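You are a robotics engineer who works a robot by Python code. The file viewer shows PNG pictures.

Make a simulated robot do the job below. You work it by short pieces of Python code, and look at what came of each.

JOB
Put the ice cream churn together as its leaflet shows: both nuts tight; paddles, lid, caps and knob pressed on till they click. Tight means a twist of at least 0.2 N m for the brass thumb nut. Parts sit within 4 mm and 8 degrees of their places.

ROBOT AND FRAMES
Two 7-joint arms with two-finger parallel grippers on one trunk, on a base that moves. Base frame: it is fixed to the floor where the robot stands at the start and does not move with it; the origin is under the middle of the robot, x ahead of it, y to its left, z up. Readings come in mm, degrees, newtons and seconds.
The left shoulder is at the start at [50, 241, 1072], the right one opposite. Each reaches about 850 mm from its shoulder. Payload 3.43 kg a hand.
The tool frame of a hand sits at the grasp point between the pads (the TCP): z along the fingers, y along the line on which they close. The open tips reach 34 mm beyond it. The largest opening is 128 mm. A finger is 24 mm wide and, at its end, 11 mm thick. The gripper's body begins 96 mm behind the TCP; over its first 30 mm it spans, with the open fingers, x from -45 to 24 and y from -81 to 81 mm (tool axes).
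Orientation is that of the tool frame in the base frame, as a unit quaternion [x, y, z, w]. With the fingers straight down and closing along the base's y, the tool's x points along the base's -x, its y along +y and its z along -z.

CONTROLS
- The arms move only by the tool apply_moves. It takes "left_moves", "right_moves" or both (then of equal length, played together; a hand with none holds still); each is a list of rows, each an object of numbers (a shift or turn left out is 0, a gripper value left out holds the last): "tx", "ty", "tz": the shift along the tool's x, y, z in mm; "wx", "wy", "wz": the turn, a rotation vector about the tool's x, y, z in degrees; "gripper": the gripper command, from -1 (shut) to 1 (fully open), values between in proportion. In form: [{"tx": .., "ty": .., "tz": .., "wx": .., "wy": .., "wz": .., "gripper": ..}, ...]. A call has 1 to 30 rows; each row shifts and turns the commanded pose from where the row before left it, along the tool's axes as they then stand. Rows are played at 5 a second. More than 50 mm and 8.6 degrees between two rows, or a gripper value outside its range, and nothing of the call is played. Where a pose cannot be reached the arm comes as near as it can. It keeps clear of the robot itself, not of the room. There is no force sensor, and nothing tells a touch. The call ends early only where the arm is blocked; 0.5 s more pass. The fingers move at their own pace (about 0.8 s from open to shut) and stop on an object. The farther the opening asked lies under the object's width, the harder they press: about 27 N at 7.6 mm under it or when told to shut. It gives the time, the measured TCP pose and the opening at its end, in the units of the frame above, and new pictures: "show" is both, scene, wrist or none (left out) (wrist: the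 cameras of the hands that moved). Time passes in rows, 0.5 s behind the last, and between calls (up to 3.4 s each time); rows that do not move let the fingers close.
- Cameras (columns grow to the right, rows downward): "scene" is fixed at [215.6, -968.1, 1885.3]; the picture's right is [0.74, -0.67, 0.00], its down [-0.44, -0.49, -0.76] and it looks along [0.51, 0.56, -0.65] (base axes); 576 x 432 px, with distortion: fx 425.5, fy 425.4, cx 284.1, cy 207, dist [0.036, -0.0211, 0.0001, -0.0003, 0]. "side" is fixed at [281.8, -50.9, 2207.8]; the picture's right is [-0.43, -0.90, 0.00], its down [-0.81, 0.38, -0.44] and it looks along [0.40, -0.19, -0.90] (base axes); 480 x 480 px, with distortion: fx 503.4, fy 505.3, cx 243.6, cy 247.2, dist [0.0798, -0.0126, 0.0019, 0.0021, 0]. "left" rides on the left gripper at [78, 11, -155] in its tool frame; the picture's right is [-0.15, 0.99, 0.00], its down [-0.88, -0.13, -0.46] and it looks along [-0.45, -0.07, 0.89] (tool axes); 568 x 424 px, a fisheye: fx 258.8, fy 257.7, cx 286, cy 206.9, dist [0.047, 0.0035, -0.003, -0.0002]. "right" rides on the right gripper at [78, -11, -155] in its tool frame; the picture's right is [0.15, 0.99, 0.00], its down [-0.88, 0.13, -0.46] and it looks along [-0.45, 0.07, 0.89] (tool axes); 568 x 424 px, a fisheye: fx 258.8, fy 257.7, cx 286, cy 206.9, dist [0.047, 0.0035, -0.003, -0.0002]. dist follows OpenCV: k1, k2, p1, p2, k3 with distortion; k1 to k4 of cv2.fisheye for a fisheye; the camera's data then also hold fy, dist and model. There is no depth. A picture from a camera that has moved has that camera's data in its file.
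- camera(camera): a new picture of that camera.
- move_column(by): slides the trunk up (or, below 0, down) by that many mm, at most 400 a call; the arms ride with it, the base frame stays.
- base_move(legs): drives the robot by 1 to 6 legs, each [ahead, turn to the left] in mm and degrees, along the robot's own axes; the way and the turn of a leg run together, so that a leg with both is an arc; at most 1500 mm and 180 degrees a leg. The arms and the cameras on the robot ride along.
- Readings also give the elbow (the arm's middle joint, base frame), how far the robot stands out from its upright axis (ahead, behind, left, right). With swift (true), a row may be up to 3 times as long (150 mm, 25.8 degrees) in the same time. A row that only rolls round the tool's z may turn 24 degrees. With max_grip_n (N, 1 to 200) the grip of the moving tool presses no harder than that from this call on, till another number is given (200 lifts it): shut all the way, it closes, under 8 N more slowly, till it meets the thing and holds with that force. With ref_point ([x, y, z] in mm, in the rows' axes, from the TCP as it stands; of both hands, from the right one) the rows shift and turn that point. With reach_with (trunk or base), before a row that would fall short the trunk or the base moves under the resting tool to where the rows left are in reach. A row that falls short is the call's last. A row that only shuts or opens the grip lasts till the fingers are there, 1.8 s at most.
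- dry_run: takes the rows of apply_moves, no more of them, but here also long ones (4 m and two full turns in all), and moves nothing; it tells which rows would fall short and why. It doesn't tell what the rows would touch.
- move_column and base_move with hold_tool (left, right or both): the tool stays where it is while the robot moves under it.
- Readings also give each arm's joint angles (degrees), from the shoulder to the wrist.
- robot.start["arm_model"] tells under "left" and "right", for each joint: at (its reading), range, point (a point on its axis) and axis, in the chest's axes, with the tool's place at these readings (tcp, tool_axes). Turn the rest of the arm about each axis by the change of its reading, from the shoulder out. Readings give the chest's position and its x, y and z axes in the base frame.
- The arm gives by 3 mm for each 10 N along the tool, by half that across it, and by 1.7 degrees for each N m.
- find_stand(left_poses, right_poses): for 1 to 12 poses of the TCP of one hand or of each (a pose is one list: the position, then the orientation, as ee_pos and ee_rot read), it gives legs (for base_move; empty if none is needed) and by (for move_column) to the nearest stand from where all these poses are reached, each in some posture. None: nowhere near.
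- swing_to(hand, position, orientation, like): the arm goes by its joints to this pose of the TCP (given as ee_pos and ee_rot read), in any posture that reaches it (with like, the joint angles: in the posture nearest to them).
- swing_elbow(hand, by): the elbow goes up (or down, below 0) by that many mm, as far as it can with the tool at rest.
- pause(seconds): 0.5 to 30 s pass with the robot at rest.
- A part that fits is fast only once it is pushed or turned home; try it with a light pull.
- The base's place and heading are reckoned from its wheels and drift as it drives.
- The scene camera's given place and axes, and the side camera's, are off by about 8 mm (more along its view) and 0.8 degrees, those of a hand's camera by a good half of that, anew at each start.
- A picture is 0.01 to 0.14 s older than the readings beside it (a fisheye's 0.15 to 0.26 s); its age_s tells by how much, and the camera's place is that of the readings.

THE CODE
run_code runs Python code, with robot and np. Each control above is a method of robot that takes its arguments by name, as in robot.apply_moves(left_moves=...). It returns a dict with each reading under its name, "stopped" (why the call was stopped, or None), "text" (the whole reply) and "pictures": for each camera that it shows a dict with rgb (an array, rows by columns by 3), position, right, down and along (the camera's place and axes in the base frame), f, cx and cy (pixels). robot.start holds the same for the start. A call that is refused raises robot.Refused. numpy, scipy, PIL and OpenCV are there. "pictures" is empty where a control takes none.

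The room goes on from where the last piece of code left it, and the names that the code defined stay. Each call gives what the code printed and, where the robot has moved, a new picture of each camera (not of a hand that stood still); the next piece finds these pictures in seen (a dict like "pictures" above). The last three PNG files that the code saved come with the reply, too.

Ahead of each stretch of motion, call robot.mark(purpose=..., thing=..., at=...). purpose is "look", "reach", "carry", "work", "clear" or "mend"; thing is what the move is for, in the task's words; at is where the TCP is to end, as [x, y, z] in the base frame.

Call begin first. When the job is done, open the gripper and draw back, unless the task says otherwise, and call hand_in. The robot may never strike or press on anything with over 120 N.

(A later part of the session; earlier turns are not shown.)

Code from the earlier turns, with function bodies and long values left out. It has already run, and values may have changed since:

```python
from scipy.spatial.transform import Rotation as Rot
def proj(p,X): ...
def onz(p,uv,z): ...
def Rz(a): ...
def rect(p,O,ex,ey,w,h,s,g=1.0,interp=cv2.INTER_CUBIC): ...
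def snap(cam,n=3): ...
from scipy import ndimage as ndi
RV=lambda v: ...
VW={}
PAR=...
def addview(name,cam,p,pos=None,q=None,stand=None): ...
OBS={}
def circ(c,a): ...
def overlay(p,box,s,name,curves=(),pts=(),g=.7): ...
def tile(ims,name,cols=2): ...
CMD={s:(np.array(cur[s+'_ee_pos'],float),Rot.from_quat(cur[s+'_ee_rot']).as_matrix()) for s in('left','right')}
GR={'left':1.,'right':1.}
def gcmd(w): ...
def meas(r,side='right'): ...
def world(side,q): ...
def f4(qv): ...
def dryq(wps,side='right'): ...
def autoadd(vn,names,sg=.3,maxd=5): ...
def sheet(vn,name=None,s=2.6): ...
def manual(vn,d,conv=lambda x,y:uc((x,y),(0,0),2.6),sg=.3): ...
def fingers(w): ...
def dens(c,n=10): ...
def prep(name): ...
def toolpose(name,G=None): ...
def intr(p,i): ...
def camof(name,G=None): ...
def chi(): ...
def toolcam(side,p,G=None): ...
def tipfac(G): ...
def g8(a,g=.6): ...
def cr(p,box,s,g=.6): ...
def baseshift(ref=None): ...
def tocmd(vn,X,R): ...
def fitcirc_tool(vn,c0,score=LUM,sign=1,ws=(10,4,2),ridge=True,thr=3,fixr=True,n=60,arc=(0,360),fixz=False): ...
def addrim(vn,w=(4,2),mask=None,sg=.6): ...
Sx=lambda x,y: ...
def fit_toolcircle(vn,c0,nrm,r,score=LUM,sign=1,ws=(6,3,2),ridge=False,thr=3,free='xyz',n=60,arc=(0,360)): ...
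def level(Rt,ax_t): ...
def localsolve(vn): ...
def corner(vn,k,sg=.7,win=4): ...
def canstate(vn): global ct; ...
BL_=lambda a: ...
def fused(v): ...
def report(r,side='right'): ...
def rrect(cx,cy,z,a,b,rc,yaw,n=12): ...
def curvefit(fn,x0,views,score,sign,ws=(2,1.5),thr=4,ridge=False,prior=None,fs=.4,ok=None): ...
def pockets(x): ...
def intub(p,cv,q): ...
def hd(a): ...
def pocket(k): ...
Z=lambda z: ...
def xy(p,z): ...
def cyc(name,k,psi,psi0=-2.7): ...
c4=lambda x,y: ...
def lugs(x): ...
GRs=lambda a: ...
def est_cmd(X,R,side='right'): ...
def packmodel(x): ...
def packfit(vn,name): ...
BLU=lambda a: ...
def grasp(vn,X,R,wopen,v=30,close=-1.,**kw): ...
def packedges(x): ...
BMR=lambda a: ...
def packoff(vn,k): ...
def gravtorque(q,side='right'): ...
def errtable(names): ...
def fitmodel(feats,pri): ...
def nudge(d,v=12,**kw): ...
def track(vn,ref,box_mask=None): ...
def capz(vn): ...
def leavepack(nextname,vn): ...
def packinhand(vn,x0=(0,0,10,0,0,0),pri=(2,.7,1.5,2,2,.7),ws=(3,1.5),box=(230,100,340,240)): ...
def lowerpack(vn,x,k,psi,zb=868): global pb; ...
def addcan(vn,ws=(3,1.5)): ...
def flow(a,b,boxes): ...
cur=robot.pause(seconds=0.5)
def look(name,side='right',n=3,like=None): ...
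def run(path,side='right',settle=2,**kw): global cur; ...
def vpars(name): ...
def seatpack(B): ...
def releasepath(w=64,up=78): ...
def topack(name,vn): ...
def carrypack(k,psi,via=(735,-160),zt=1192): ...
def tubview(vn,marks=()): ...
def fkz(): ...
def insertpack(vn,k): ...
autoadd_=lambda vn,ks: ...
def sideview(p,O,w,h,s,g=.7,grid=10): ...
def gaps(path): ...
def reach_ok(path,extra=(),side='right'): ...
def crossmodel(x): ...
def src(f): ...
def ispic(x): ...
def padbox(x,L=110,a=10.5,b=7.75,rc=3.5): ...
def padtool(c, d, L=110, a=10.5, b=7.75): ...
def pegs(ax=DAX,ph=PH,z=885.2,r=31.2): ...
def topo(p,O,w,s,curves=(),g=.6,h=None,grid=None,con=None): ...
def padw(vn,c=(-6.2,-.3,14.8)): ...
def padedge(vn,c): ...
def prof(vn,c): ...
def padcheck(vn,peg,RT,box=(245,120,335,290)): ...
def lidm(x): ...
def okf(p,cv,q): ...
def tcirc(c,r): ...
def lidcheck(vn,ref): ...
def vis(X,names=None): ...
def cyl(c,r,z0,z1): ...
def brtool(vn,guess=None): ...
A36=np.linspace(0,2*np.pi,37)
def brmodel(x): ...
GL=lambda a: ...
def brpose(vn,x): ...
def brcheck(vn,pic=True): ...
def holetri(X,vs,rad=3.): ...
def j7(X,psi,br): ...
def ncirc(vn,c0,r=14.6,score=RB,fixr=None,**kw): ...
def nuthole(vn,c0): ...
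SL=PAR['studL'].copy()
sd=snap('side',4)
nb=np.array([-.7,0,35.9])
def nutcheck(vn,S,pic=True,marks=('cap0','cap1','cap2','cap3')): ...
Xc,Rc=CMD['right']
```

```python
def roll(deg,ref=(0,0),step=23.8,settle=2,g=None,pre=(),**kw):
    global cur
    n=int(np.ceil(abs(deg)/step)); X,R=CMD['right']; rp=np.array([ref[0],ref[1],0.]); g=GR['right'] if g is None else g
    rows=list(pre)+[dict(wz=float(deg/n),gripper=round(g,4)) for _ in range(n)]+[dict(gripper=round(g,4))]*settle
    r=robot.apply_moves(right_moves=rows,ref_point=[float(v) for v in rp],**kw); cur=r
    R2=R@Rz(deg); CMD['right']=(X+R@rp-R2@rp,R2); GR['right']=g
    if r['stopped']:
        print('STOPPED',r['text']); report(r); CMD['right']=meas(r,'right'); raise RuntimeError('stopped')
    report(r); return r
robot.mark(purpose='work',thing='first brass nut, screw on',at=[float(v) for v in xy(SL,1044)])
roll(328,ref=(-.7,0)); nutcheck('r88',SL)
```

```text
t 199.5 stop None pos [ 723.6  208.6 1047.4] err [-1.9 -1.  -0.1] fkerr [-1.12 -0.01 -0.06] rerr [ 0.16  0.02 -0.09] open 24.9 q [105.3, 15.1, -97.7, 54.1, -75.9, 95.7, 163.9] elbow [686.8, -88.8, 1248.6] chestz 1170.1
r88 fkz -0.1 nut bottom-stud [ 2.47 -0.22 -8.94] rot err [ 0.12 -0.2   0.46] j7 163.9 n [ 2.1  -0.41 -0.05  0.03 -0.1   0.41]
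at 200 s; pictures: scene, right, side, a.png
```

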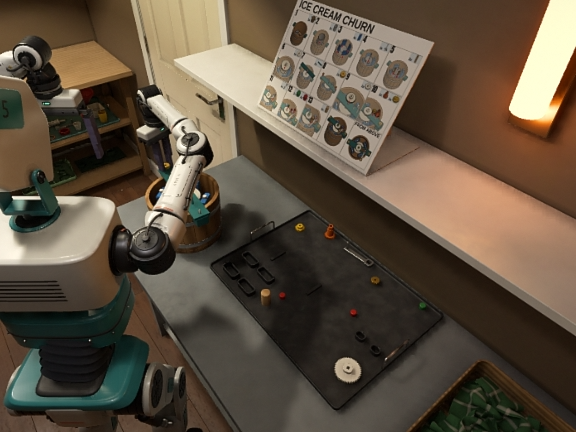

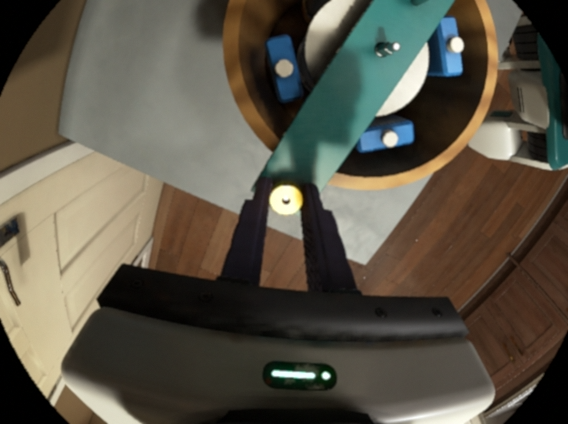

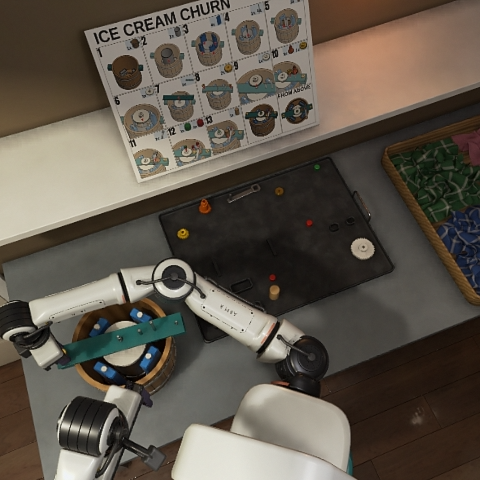

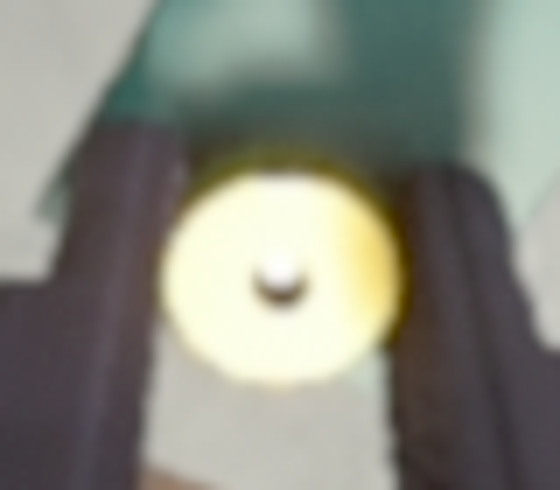

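```python
sd2=snap('side',6); sc2=snap('scene',6); addview('side88','side',sd2); addview('scene88','scene',sc2)
print(flow(sd,sd2,[(160,310,192,342),(130,350,162,382),(100,360,132,392),(145,365,177,397)]))
ims=[]
for vn in ['side84','side88','scene84','scene88']:
    p=camof(vn); u=proj(p,SL); ims.append(overlay(p,(u[0]-25,u[1]-22,u[0]+25,u[1]+22),10,None,cyl(SL,3,1006.6,1020.5),g=.6))
tile(ims,'a.png')
ims=[overlay(camof(vn),(130,300,200,400),7,None,cyl(PAR['studR'],3,1006.6,1020.5),g=.7) for vn in ['side84','side88']]; tile(ims,'b.png')
```

```text
[array([ 0.01, -0.03]), array([-0.04,  0.04]), array([0.1 , 0.08]), array([-0.06, -0.04])]
at 200 s; pictures: a.png, b.png
```

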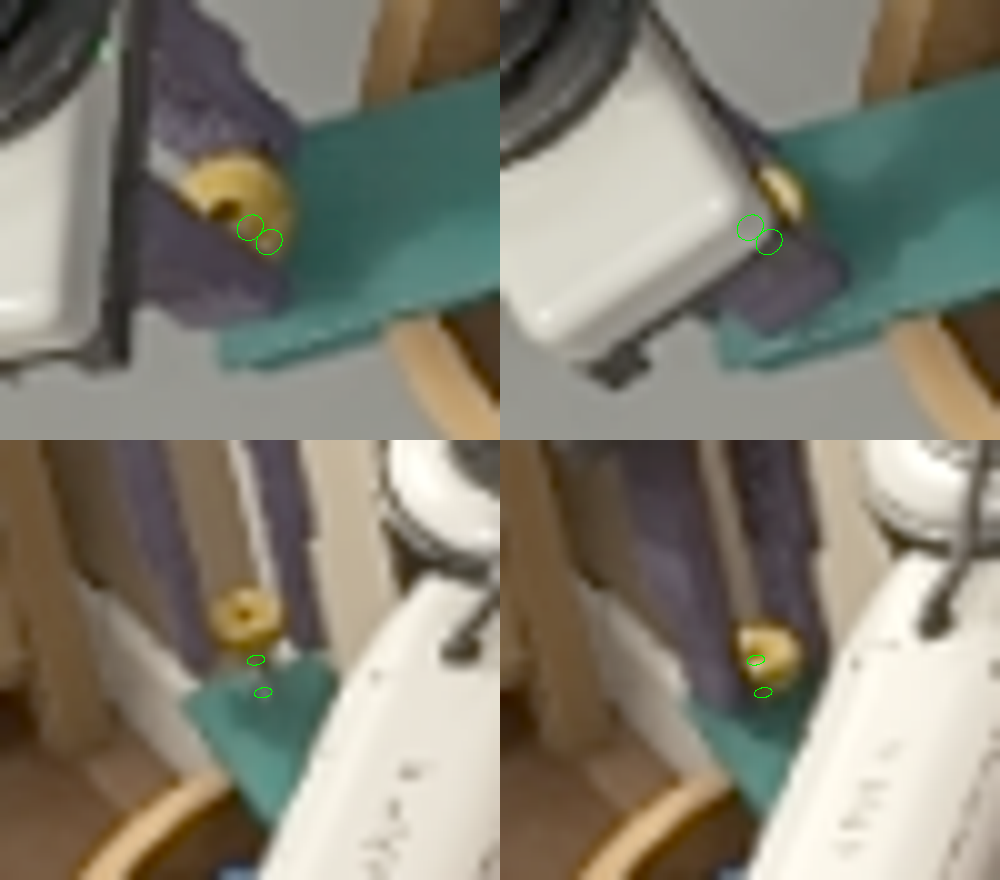

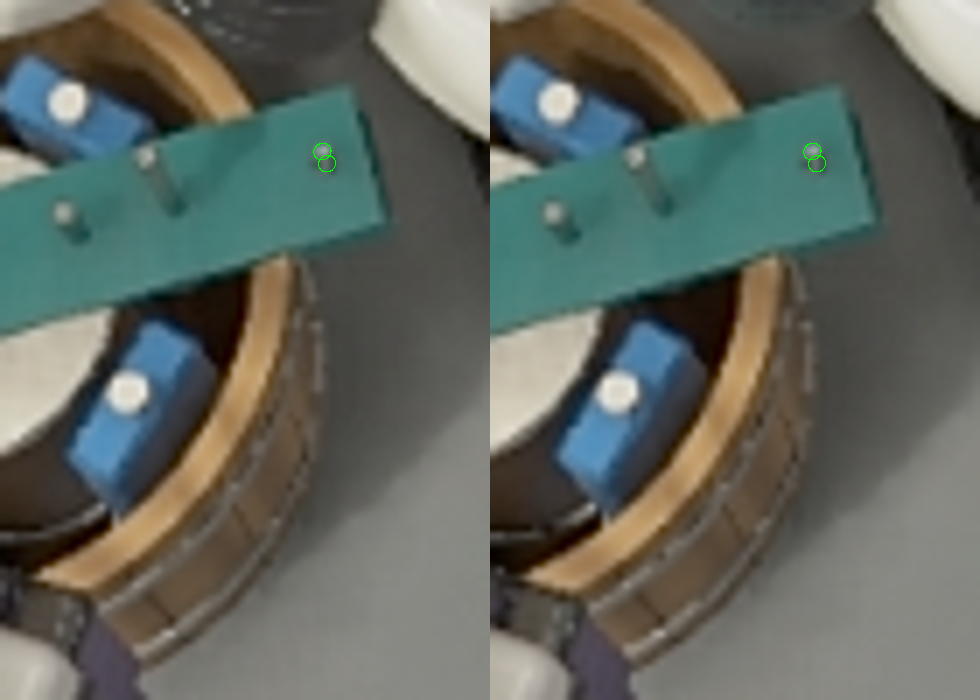

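```python
cur=robot.pause(seconds=.6); report(cur); nutcheck('r89',SL,False)
ims=[overlay(camof(v),(261,175,311,225),9,None,[],g=gg) for v,gg in (('r86',.8),('r87',.8),('r89',1.6))]; tile(ims,'a.png',3)
```

```text
t 200.1 stop None pos [ 723.7  208.6 1047.4] err [-1.8 -1.  -0.1] fkerr [-1.53  0.01 -0.06] rerr [0.16 0.02 0.07] open 24.9 q [105.3, 15.1, -97.7, 54.1, -75.8, 95.7, 163.8] elbow [686.8, -88.8, 1248.6] chestz 1170.1
r89 fkz -0.1 nut bottom-stud [-0.15  0.31 -9.27] rot err [ 0.08 -0.08  0.16] j7 163.8 n [-0.26  0.14 -0.36 -0.01 -0.02  0.04]
at 200 s; pictures: scene, side, a.png
```

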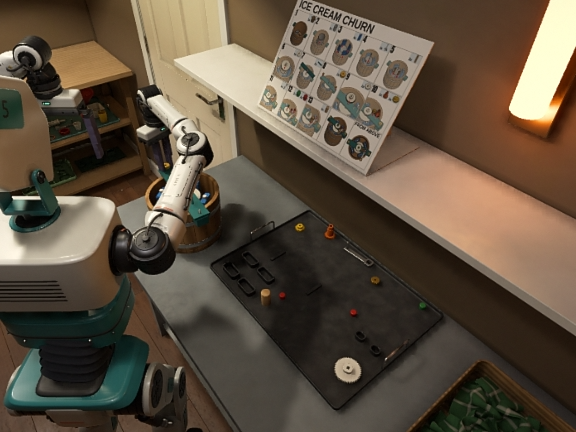

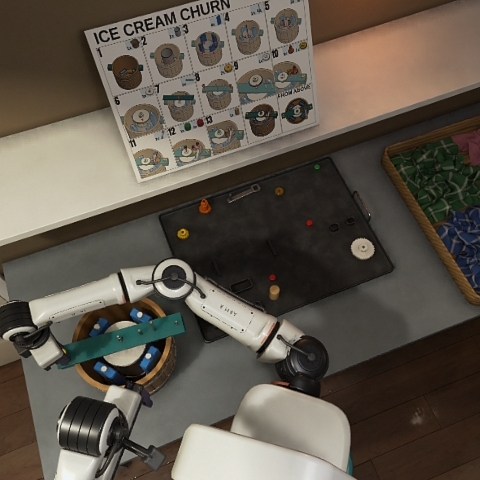

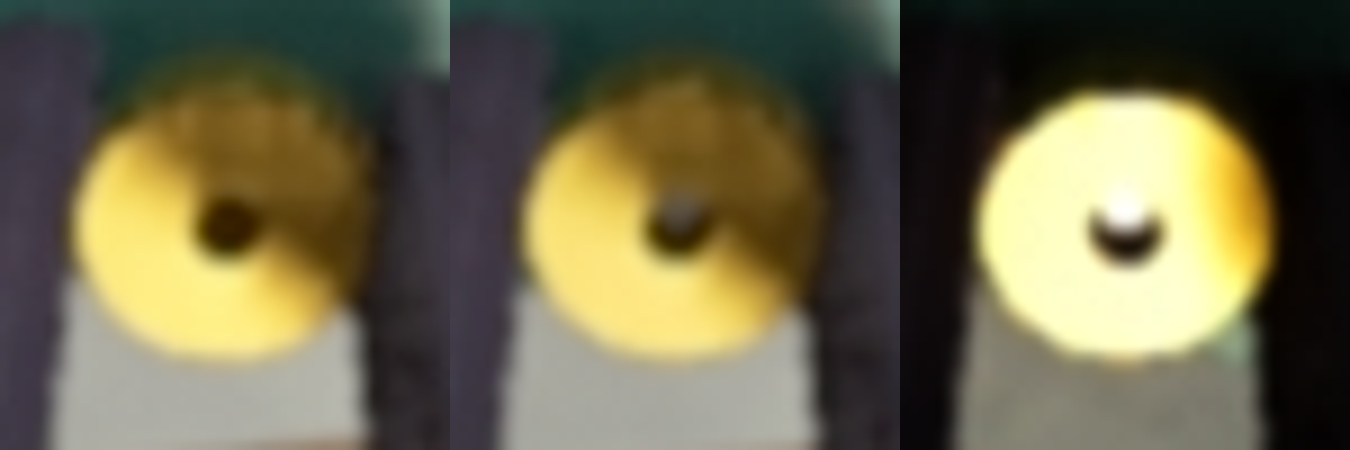

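```python
def rows_call(rows,ref=(0,0),**kw):
    global cur
    X,R=CMD['right']; rp=np.array([ref[0],ref[1],0.]); P_=X+R@rp; g=GR['right']; rr=[]
    for w in rows:
        g=w.get('gripper',g); w=dict(w,gripper=round(float(g),4)); rr.append({k:float(v) for k,v in w.items()})
        P_=P_+R@np.array([w.get('tx',0),w.get('ty',0),w.get('tz',0)]); R=R@RV([w.get('wx',0),w.get('wy',0),w.get('wz',0)])
    r=robot.apply_moves(right_moves=rr,ref_point=[float(v) for v in rp],**kw); cur=r; CMD['right']=(P_-R@rp,R); GR['right']=g
    if r['stopped']:
        print('STOPPED',r['text']); report(r); CMD['right']=meas(r,'right'); raise RuntimeError('stopped')
    report(r); return r
def turnrows(deg,step=23.8):
    n=int(np.ceil(abs(deg)/step)); return [dict(wz=deg/n) for _ in range(n)]
def rewind(deg,up=1.8,ref=(-.7,0),wopen=34):
    return rows_call([dict(tz=-up),dict(gripper=gcmd(wopen))]+turnrows(-deg)+[{},dict(gripper=-1.)],ref)
def stroke(deg,down=1.8,ref=(-.7,0),settle=3):
    return rows_call([dict(tz=down)]+turnrows(deg)+[{}]*settle,ref)
rewind(328); stroke(328,2.2); nutcheck('r90',SL,False)
ims=[overlay(camof(v),(261,175,311,225),9,None,[],g=gg) for v,gg in (('r89',1.6),('r90',1.6))]; tile(ims,'a.png',3)
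```

```text
t 204.9 stop None pos [ 723.6  208.9 1047.1] err [-1.52 -0.72 -2.2 ] fkerr [-1.24  0.49 -1.55] rerr [ 0.08  0.48 -0.06] open 24.2 q [100.4, 15.1, -86.9, 53.6, -84.9, 100.6, -163.5] elbow [690.7, -83.8, 1226.9] chestz 1169.8
t 208.6 stop None pos [ 724.5  209.9 1045.8] err [-1.   0.3 -1.3] fkerr [-1.53  0.58  1.55] rerr [ 0.14  0.18 -0.25] open 23.5 q [105.9, 15.2, -98.7, 54.3, -74.8, 95.0, 164.2] elbow [690.6, -87.8, 1247.6] chestz 1168.6
r90 fkz 1.6 nut bottom-stud [  0.16   1.18 -10.76] rot err [ 0.31  0.03 -0.08] j7 164.2 n [-0.26  0.14 -1.95  0.11 -0.09  0.13]
at 209 s; pictures: scene, side, a.png
```

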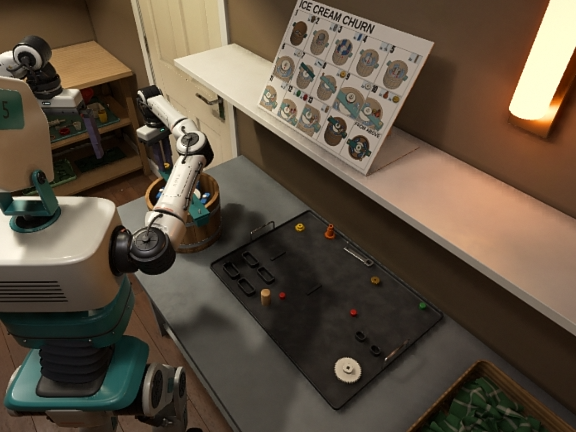

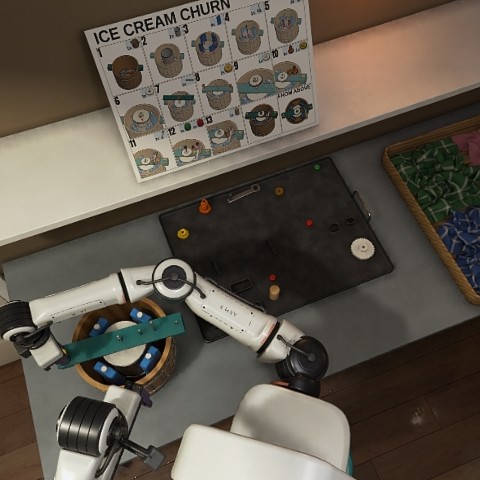

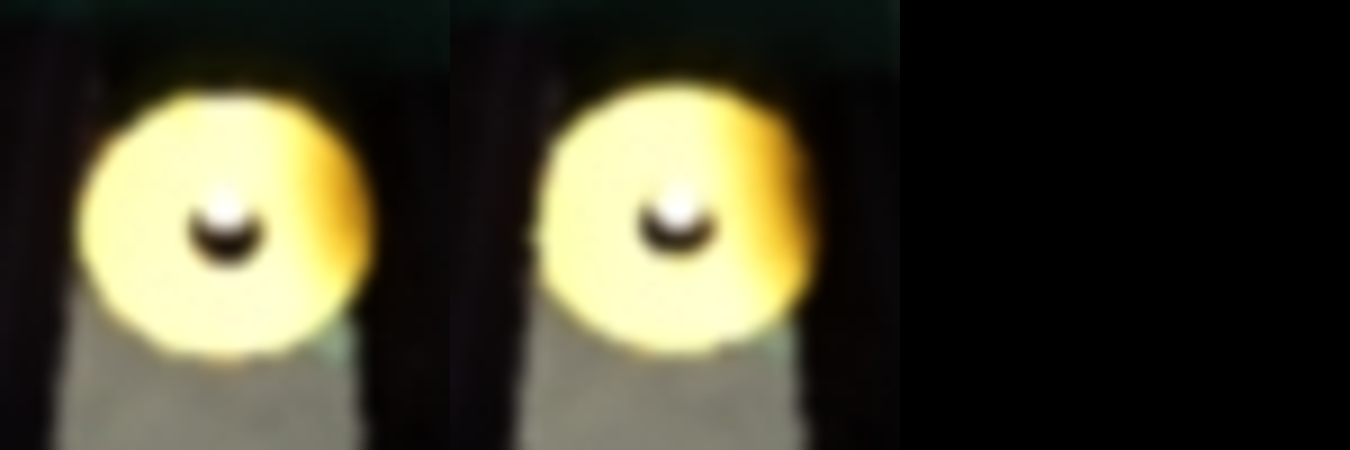

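```python
rewind(328,up=1.2); stroke(328,2.2); nutcheck('r91',SL,False)
ims=[overlay(camof(v),(261,175,311,225),9,None,[],g=gg) for v,gg in (('r89',1.6),('r90',1.6),('r91',1.6))]; tile(ims,'a.png',3)
```

```text
t 213.4 stop None pos [ 724.5  209.4 1046.1] err [-0.62 -0.22 -2.2 ] fkerr [-1.52  0.19 -2.  ] rerr [-0.07  0.09  0.04] open 24.7 q [100.4, 15.3, -87.2, 54.2, -84.9, 100.3, -163.3] elbow [693.4, -80.7, 1224.6] chestz 1172.2
t 217.1 stop None pos [ 725.4  210.2 1045.9] err [-0.1  0.6 -0.2] fkerr [-1.5  -0.72 -3.83] rerr [-0.09  0.07 -0.09] open 23.4 q [104.2, 15.6, -96.3, 55.0, -77.4, 95.8, 164.5] elbow [692.3, -92.2, 1245.0] chestz 1173.0
r91 fkz -3.8 nut bottom-stud [  0.29  -0.6  -11.91] rot err [-0.09  0.03  0.07] j7 164.5 n [-0.49 -0.56  0.5  -0.04 -0.    0.09]
at 217 s; pictures: scene, side, a.png
```

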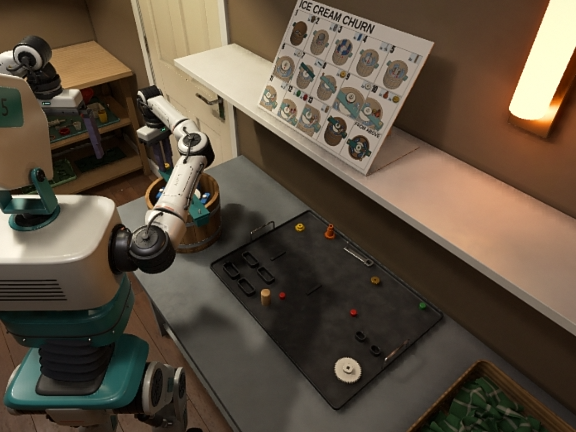

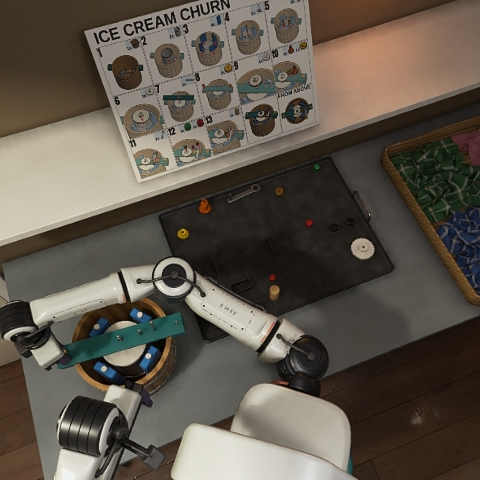

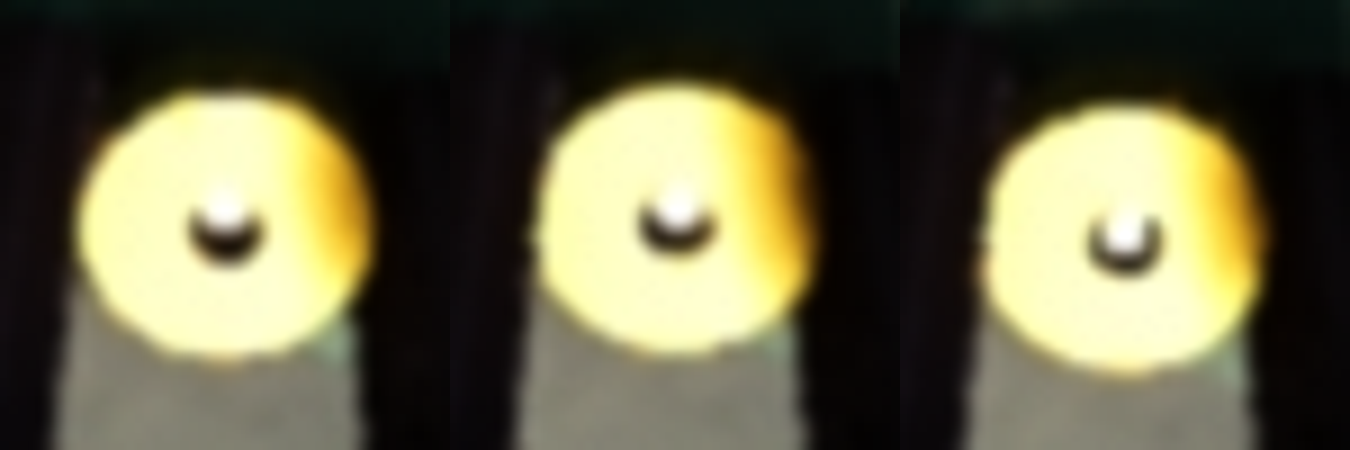

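```python
rewind(328,up=1.2); stroke(328,2.0); nutcheck('r92',SL,False)
ims=[overlay(camof(v),(261,175,311,225),9,None,[],g=gg) for v,gg in (('r90',1.6),('r91',1.6),('r92',1.6))]; tile(ims,'a.png',3)
```

```text
t 222.0 stop None pos [ 723.1  208.7 1045.3] err [-2.02 -0.92 -2.  ] fkerr [-1.39 -0.07 -4.53] rerr [-0.07  0.09  0.04] open 24.9 q [99.3, 15.4, -85.6, 54.6, -86.6, 100.8, -163.1] elbow [693.3, -83.2, 1224.3] chestz 1173.0
t 225.7 stop None pos [ 723.7  209.2 1045.4] err [-1.8 -0.4  0.1] fkerr [-0.97 -0.41 -0.65] rerr [ 0.    0.   -0.09] open 24.9 q [105.0, 15.3, -97.6, 54.5, -76.2, 95.5, 164.2] elbow [690.0, -88.2, 1250.1] chestz 1171.1
r92 fkz -0.6 nut bottom-stud [  0.16   0.2  -11.99] rot err [ 0.03 -0.11  0.01] j7 164.2 n [-0.47 -0.02 -0.47  0.04 -0.02  0.09]
at 226 s; pictures: scene, side, a.png
```

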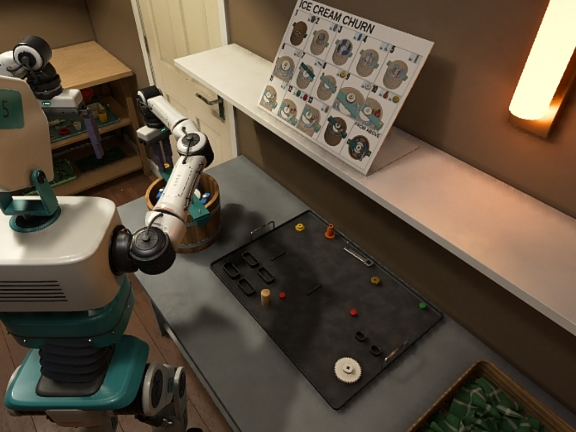

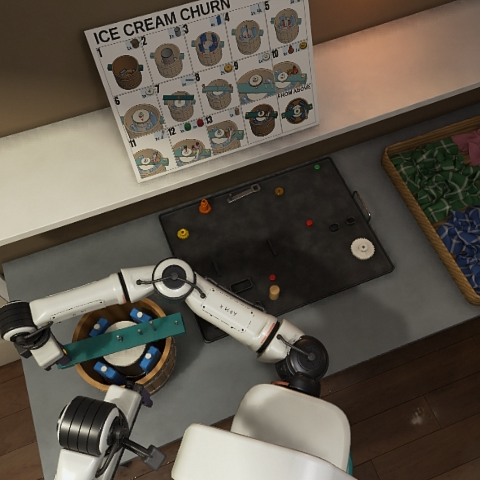

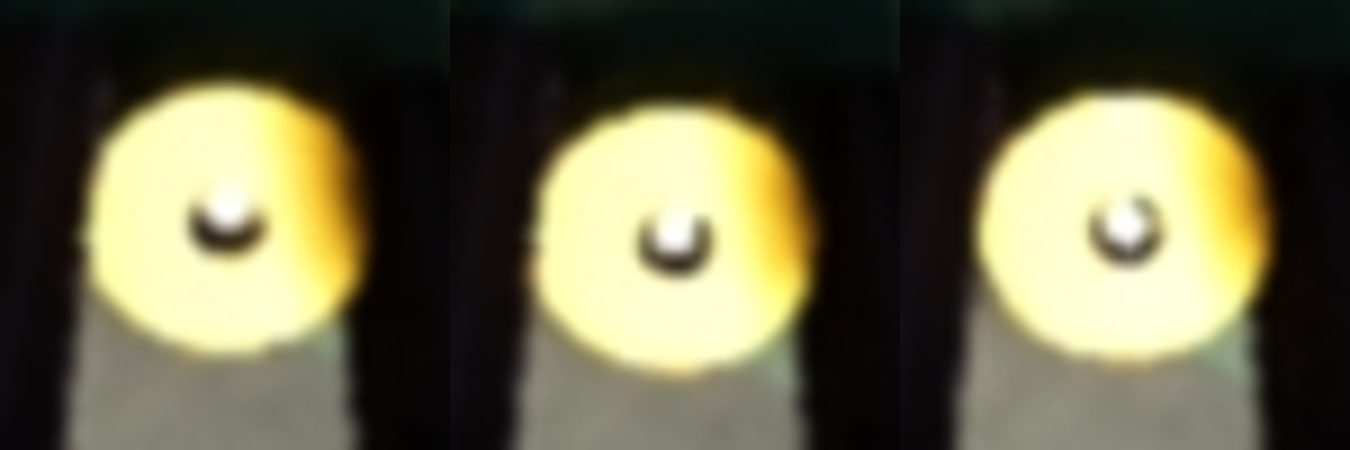

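```python
rewind(328,up=1.2); stroke(328,2.0); nutcheck('r93',SL,False)
ims=[overlay(camof(v),(261,175,311,225),9,None,[],g=gg) for v,gg in (('r91',1.6),('r92',1.6),('r93',1.6))]; tile(ims,'a.png',3)
```

```text
t 230.3 stop None pos [ 723.6  209.5 1044.9] err [-1.52 -0.12 -1.6 ] fkerr [-0.98  0.14 -1.26] rerr [0.03 0.16 0.2 ] open 25.1 q [99.6, 15.4, -85.7, 54.3, -86.2, 100.8, -163.4] elbow [693.8, -85.0, 1222.7] chestz 1171.1
t 234.0 stop None pos [ 724.3  208.1 1042.1] err [-1.2 -1.5 -2.4] fkerr [-1.09 -0.9  -2.24] rerr [ 0.    0.   -0.25] open 23.8 q [104.5, 15.5, -97.0, 54.8, -76.8, 95.6, 164.6] elbow [693.7, -87.7, 1243.9] chestz 1170.9
r93 fkz -2.2 nut bottom-stud [  0.33  -0.46 -14.64] rot err [-0.04 -0.1  -0.16] j7 164.6 n [-0.39  0.09 -0.69  0.03 -0.04  0.09]
at 234 s; pictures: scene, side, a.png
```

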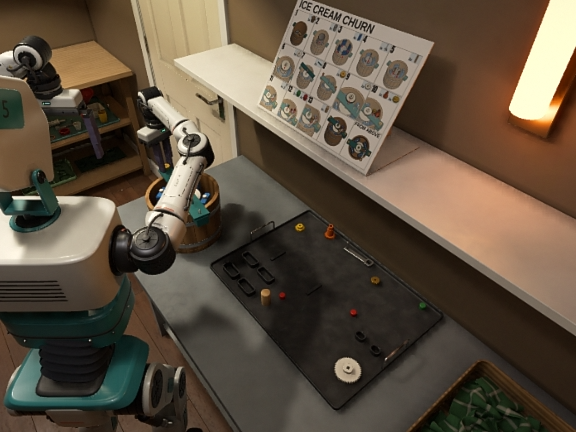

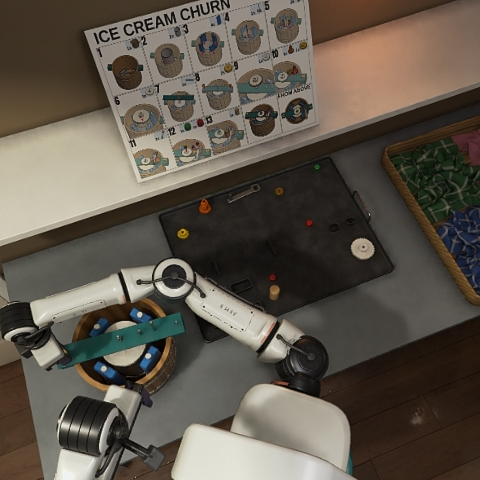

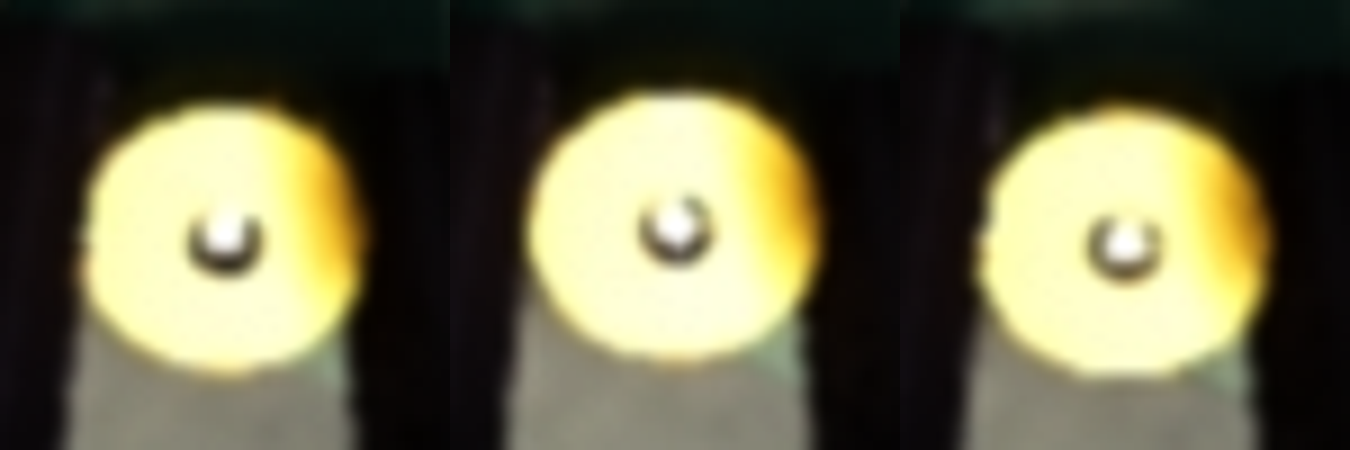

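```python
rows_call([dict(wz=2.5),dict(wz=2.5)],(-.7,0)); j=cur['right_joint angles'][6]
Xf,Rf=world('right',np.array(cur['right_joint angles']))[:2]; print(Rot.from_matrix(Rf@CMD['right'][1].T).as_rotvec(degrees=True))
cur=robot.pause(seconds=.5); report(cur); nutcheck('r94',SL,False)
ims=[overlay(camof(v),(261,175,311,225),13,None,[],g=gg) for v,gg in (('r93',1.),('r94',1.))]; tile(ims,'a.png',2)
```

```text
t 234.7 stop None pos [ 724.2  208.1 1042.1] err [-1.24 -1.49 -2.4 ] fkerr [-0.97 -1.01 -1.73] rerr [0.  0.  0.6] open 23.7 q [104.6, 15.5, -97.1, 54.8, -76.7, 95.6, 168.6] elbow [693.7, -87.7, 1243.9] chestz 1170.9
[-0.04  0.01  0.77]
t 235.2 stop None pos [ 724.2  208.1 1042.1] err [-1.24 -1.49 -2.4 ] fkerr [-0.97 -1.01 -1.73] rerr [0.  0.  0.6] open 23.4 q [104.6, 15.5, -97.1, 54.8, -76.7, 95.6, 168.8] elbow [693.7, -87.7, 1243.9] chestz 1170.9
r94 fkz -1.7 nut bottom-stud [  0.28  -0.49 -14.63] rot err [-0.05 -0.07  0.63] j7 168.8 n [-0.59  0.16 -0.64  0.02 -0.03  0.09]
at 235 s; pictures: scene, right, side, a.png
```

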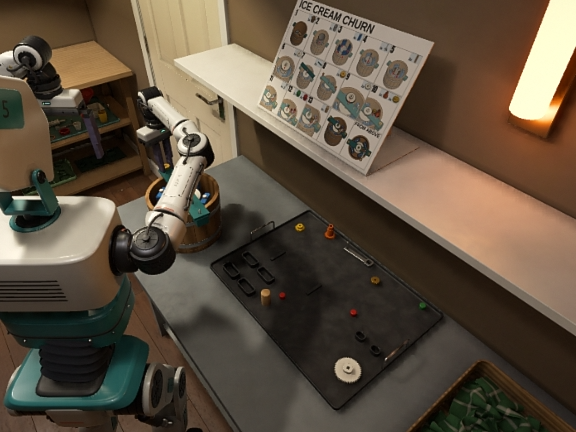

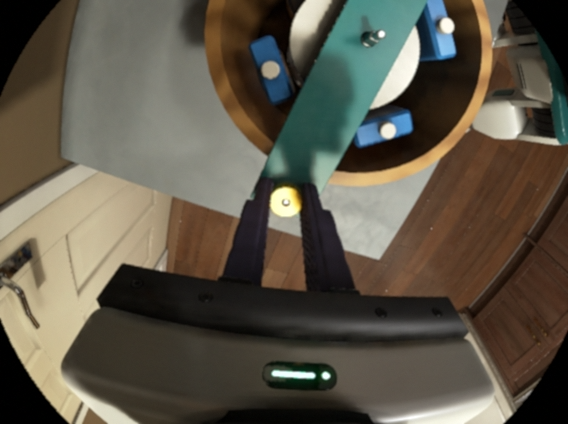

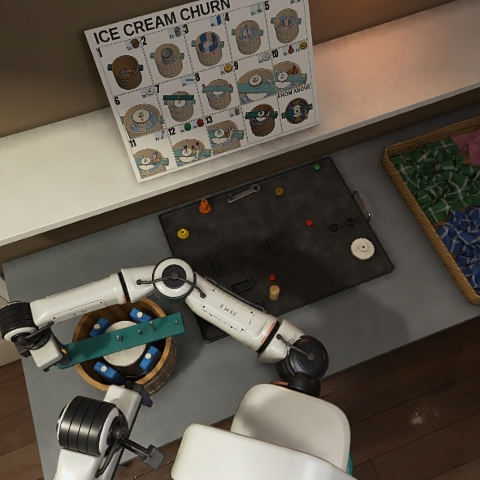

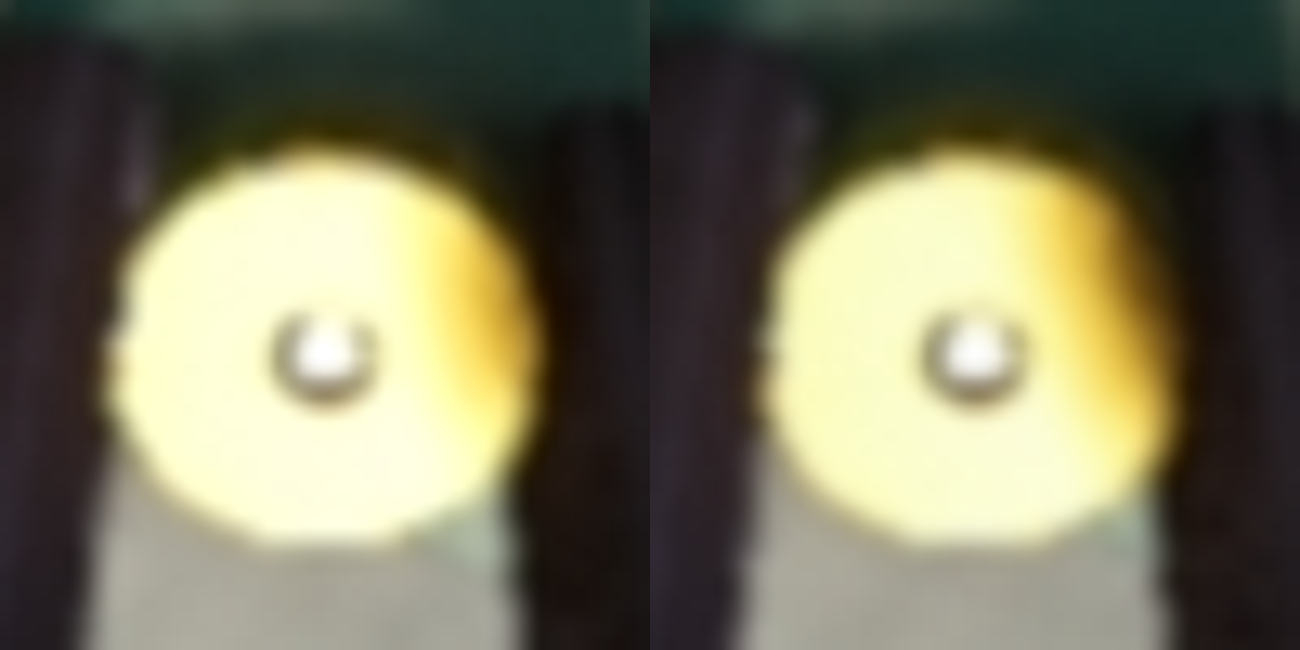

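```python
def lag():
    Rf=world('right',np.array(cur['right_joint angles']))[1]; Rm=meas(cur,'right')[1]; Rc=CMD['right'][1]
    return [round(Rot.from_matrix(R_@Rc.T).as_rotvec(degrees=True)[2],2) for R_ in (Rf,Rm)]
rows_call([dict(gripper=gcmd(34)),dict(tz=-1.6)]+turnrows(-175)+[dict(wz=-2.5)]*2,(-.7,0)); print('free lag',lag())
rows_call([dict(gripper=-1.)],(-.7,0)); look('r95',n=6)
rows_call(turnrows(70,20)+[dict(wz=6),dict(wz=2.5),dict(wz=2.5)],(-.7,0)); print('lag',lag())
cur=robot.pause(seconds=.5); print('lag',lag()); nutcheck('r96',SL,False)
ims=[overlay(camof(v),(261,175,311,225),13,None,[],g=gg) for v,gg in (('r95',.8),('r96',.8))]; tile(ims,'a.png',2)
```

```text
t 238.4 stop None pos [ 724.2  209.6 1044.9] err [-1.05 -1.38 -1.2 ] fkerr [-0.68 -1.33 -0.6 ] rerr [-0.16 -0.01  0.03] open 34.7 q [101.3, 15.1, -89.4, 53.7, -83.2, 99.5, -10.5] elbow [693.1, -83.4, 1229.4] chestz 1170.9
free lag [np.float64(0.01), np.float64(0.03)]
t 239.4 stop None pos [ 724.4  209.7 1044.8] err [-0.85 -1.28 -1.3 ] fkerr [-1.13 -1.31 -0.65] rerr [-0.16 -0.01  0.03] open 23.4 q [101.3, 15.1, -89.4, 53.8, -83.2, 99.5, -10.4] elbow [693.1, -83.4, 1229.4] chestz 1170.9
t 241.1 stop None pos [ 725.7  210.3 1045. ] err [-0.32 -0.19 -1.1 ] fkerr [-1.06 -0.44 -4.2 ] rerr [ 0.21  0.15 -0.2 ] open 24.2 q [102.4, 15.5, -92.6, 54.3, -80.5, 97.4, 70.4] elbow [689.7, -87.7, 1235.0] chestz 1173.6
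lag [np.float64(0.06), np.float64(-0.2)]
lag [np.float64(-0.14), np.float64(-0.2)]
r96 fkz -4.2 nut bottom-stud [  0.07  -0.05 -12.59] rot err [ 0.23  0.07 -0.07] j7 70.6 n [-0.5  -0.24  0.37 -0.    0.02  0.  ]
at 242 s; pictures: scene, right, side, a.png
```

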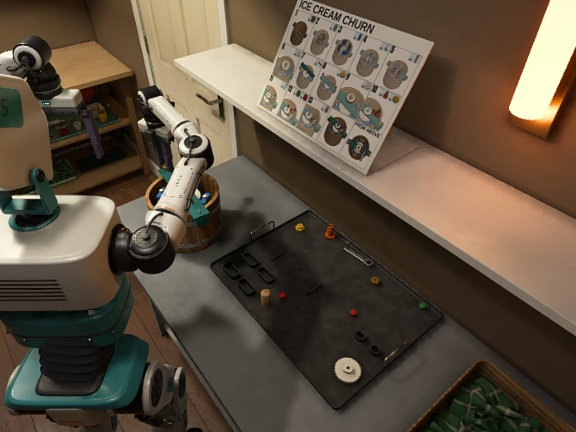

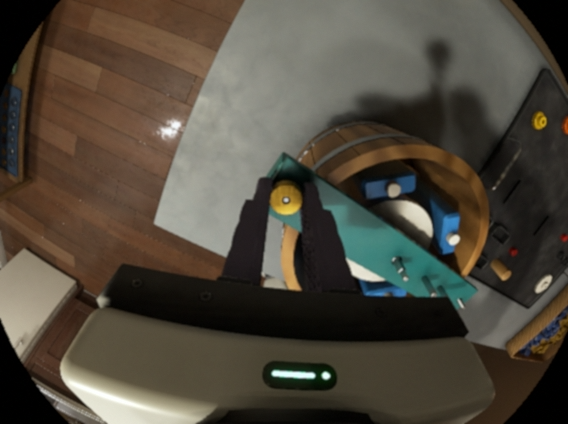

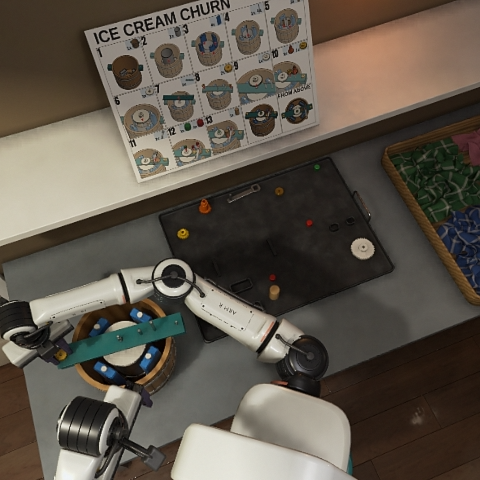

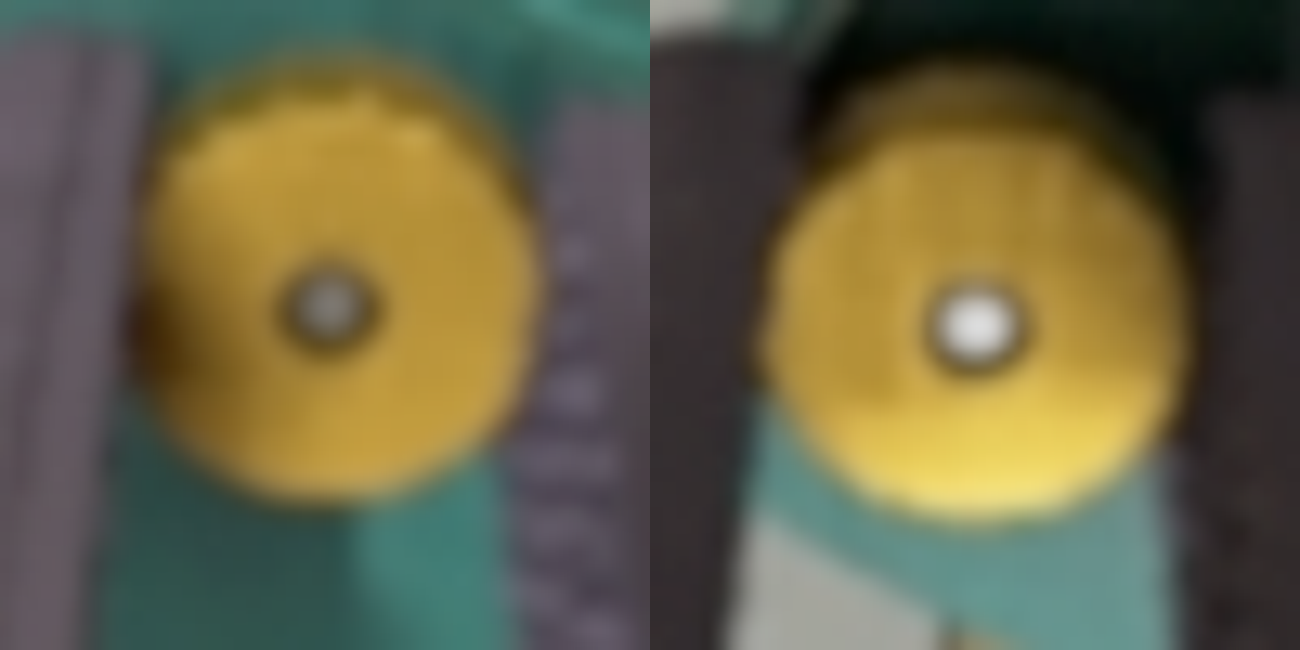

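```python
rows_call([dict(tz=.6)]+turnrows(84,21)+[dict(wz=6),dict(wz=2.5)],(-.7,0)); print('lag',lag())
```

```text
t 243.4 stop None pos [ 723.7  208.1 1042.9] err [-1.82 -1.51 -2.6 ] fkerr [-0.44 -1.64 -4.68] rerr [-0.09  0.07  0.04] open 23.9 q [103.8, 15.7, -95.8, 54.9, -77.9, 96.1, 162.9] elbow [689.4, -87.7, 1241.7] chestz 1173.6
lag [np.float64(0.06), np.float64(0.04)]
at 243 s; pictures: scene, right, side
```

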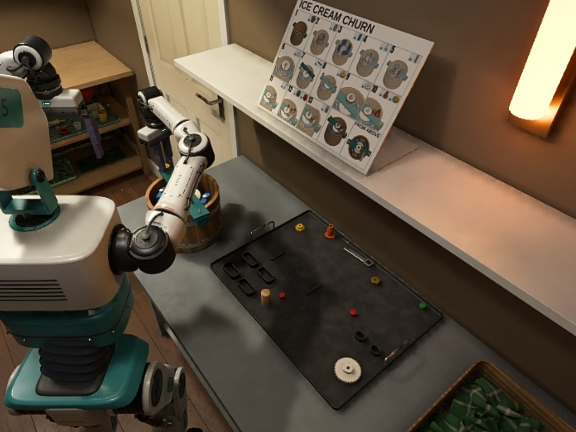

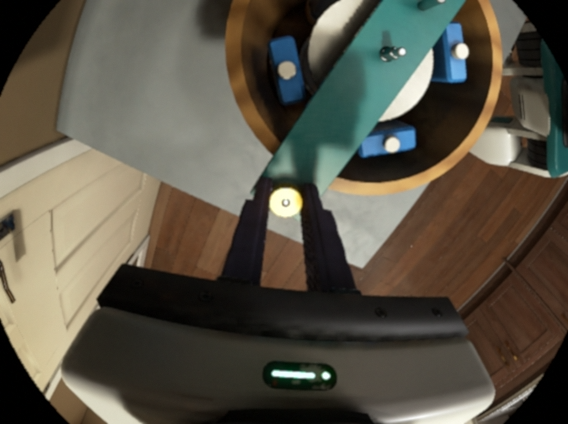

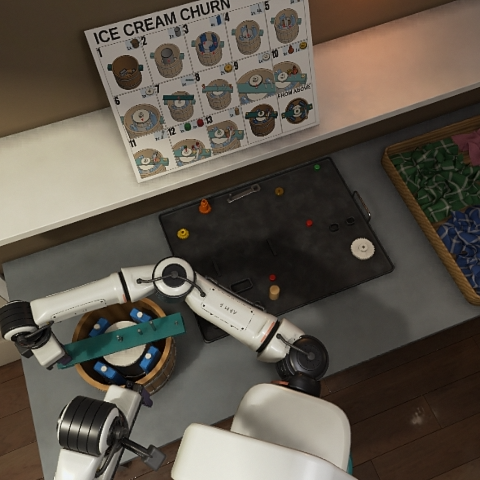

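```python
look('r97')
rewind(326,up=1.0)
rows_call([dict(tz=.8)]+turnrows(316)+[dict(wz=7),dict(wz=3)],(-.7,0)); print('lag',lag())
cur=robot.pause(seconds=.5); print('lag',lag()); nutcheck('r98',SL,False)
ims=[overlay(camof(v),(261,175,311,225),9,None,[],g=gg) for v,gg in (('r93',1.6),('r97',1.6),('r98',1.6))]; tile(ims,'a.png',3)
```

```text
t 248.1 stop None pos [ 722.8  209.5 1044.3] err [-2.31 -0.12 -2.2 ] fkerr [-1.18 -1.69 -4.31] rerr [0.03 0.16 0.12] open 24.8 q [99.1, 15.9, -85.3, 55.3, -86.7, 100.8, -162.3] elbow [695.1, -86.0, 1224.0] chestz 1173.6
t 251.9 stop None pos [ 724.4  208.7 1043.4] err [-1.12 -0.91 -2.3 ] fkerr [ 0.19 -1.09 -2.35] rerr [-0.16 -0.02  0.04] open 24.4 q [104.3, 15.4, -96.4, 54.4, -77.4, 96.1, 162.6] elbow [691.0, -86.5, 1247.8] chestz 1172.0
lag [np.float64(0.08), np.float64(0.04)]
lag [np.float64(-0.03), np.float64(0.04)]
r98 fkz -2.5 nut bottom-stud [  0.47  -0.87 -13.26] rot err [-0.21 -0.11  0.12] j7 162.8 n [-0.41 -0.17 -0.23 -0.   -0.03  0.11]
at 252 s; pictures: scene, side, a.png
```

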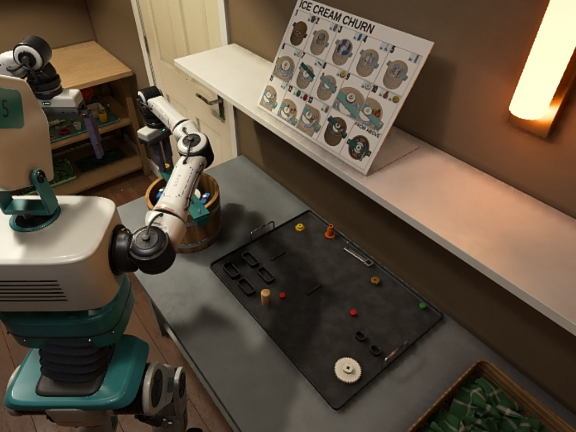

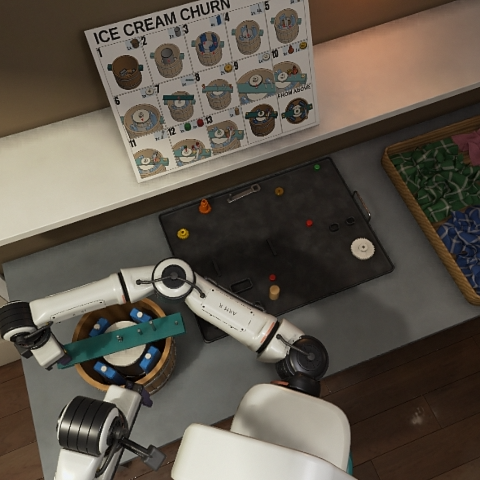

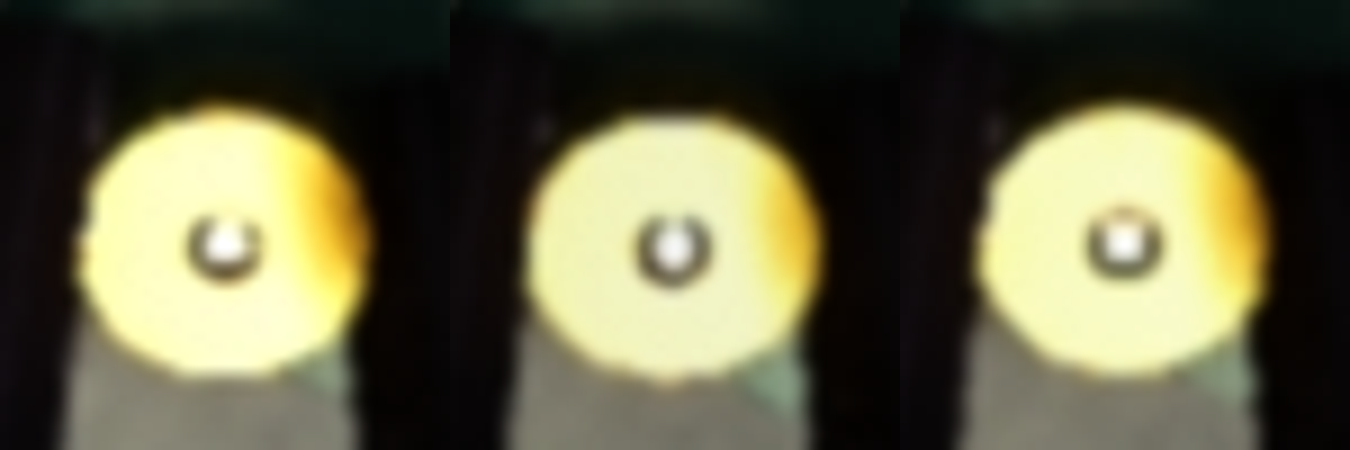

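```python
def nutrect(vn,z=23.,s=16,w=32,hp=True):
    q=toolcam('right',VW[vn]['p']); a=rect(q,[-.7,0,z],[0,1,0],[-1,0,0],w,w,s).astype(float)
    if hp:
        l=np.log(a.mean(2)+5); h=ndi.gaussian_filter(l,4)-ndi.gaussian_filter(l,30); a=np.repeat(np.clip(128+h*1500,0,255)[...,None],3,2)
    return a.astype(np.uint8)
tile([nutrect(v,s=11) for v in ['r82','r84','r87','r95','r96','r97','r98','r92']],'a.png',4)
def studoff(vn):
    q=toolcam('right',VW[vn]['p']); img=q['rgb'].astype(float)
    x,data,m=curvefit(lambda x:[circ([x[0],x[1],23,x[2]],np.radians(np.linspace(120,240,25))),circ([x[0],x[1],23,x[2]],np.radians(np.linspace(-35,35,15)))],[-.9,0,13],[q],lambda a:a[...,0],0,ws=(3,2,1.5),thr=2,prior=[9,9,9])
    h,data,m2=curvefit(lambda x:[circ([x[0],x[1],23,x[2]],A36)],[x[0],x[1],3.1],[q],lambda a:a[...,0],0,ws=(.8,.6),thr=2,prior=[9,9,.05])
    u=proj(q,np.r_[x[:2],23]); yy,xx=np.mgrid[int(u[1])-5:int(u[1])+7,int(u[0])-5:int(u[0])+7]; B=img[yy,xx,2]-img[yy,xx,1]*.55; rr=np.hypot(xx-u[0],yy-u[1]); w=np.clip(B-np.percentile(B[rr<5],40),0,None)*(rr<4.5); c=np.array([(w*xx).sum(),(w*yy).sum()])/w.sum()
    return x,h,onz(q,c,23)[:2]-x[:2]
for v in ['r87','r89','r90','r91','r92','r93','r94','r95','r96','r97','r98']: print(v,*studoff(v))
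```

```text
r87 [-0.66 -0.07 12.74] [-0.72  0.11  2.93] [1.32 0.18]
r89 [-0.57  0.02 12.97] [-0.66 -0.09  3.1 ] [ 1.88 -0.37]
r90 [ 0.04 -0.01 13.03] [ 0.13 -0.14  3.2 ] [ 1.68 -0.17]
r91 [-1.9   0.02 13.04] [-1.83  0.01  3.33] [ 1.38 -0.1 ]
r92 [-0.74  0.01 13.07] [-0.66 -0.05  3.36] [ 0.87 -0.22]
r93 [-2.38  0.05 13.11] [-2.42  0.12  3.38] [0.73 0.  ]
r94 [-2.42  0.12 13.11] [-2.37  0.15  3.42] [ 0.49 -0.04]
r95 [ 0.98 -0.18 13.13] [ 0.74 -0.05  3.24] [0.15 0.02]
r96 [-0.66  0.06 12.85] [-0.51 -0.03  3.59] [ 0.38 -0.16]
r97 [-2.75 -0.04 13.02] [-2.74  0.05  3.47] [0.78 0.08]
r98 [-2.05 -0.01 13.06] [-2.1   0.02  3.52] [ 0.22 -0.08]
at 252 s; pictures: a.png
```

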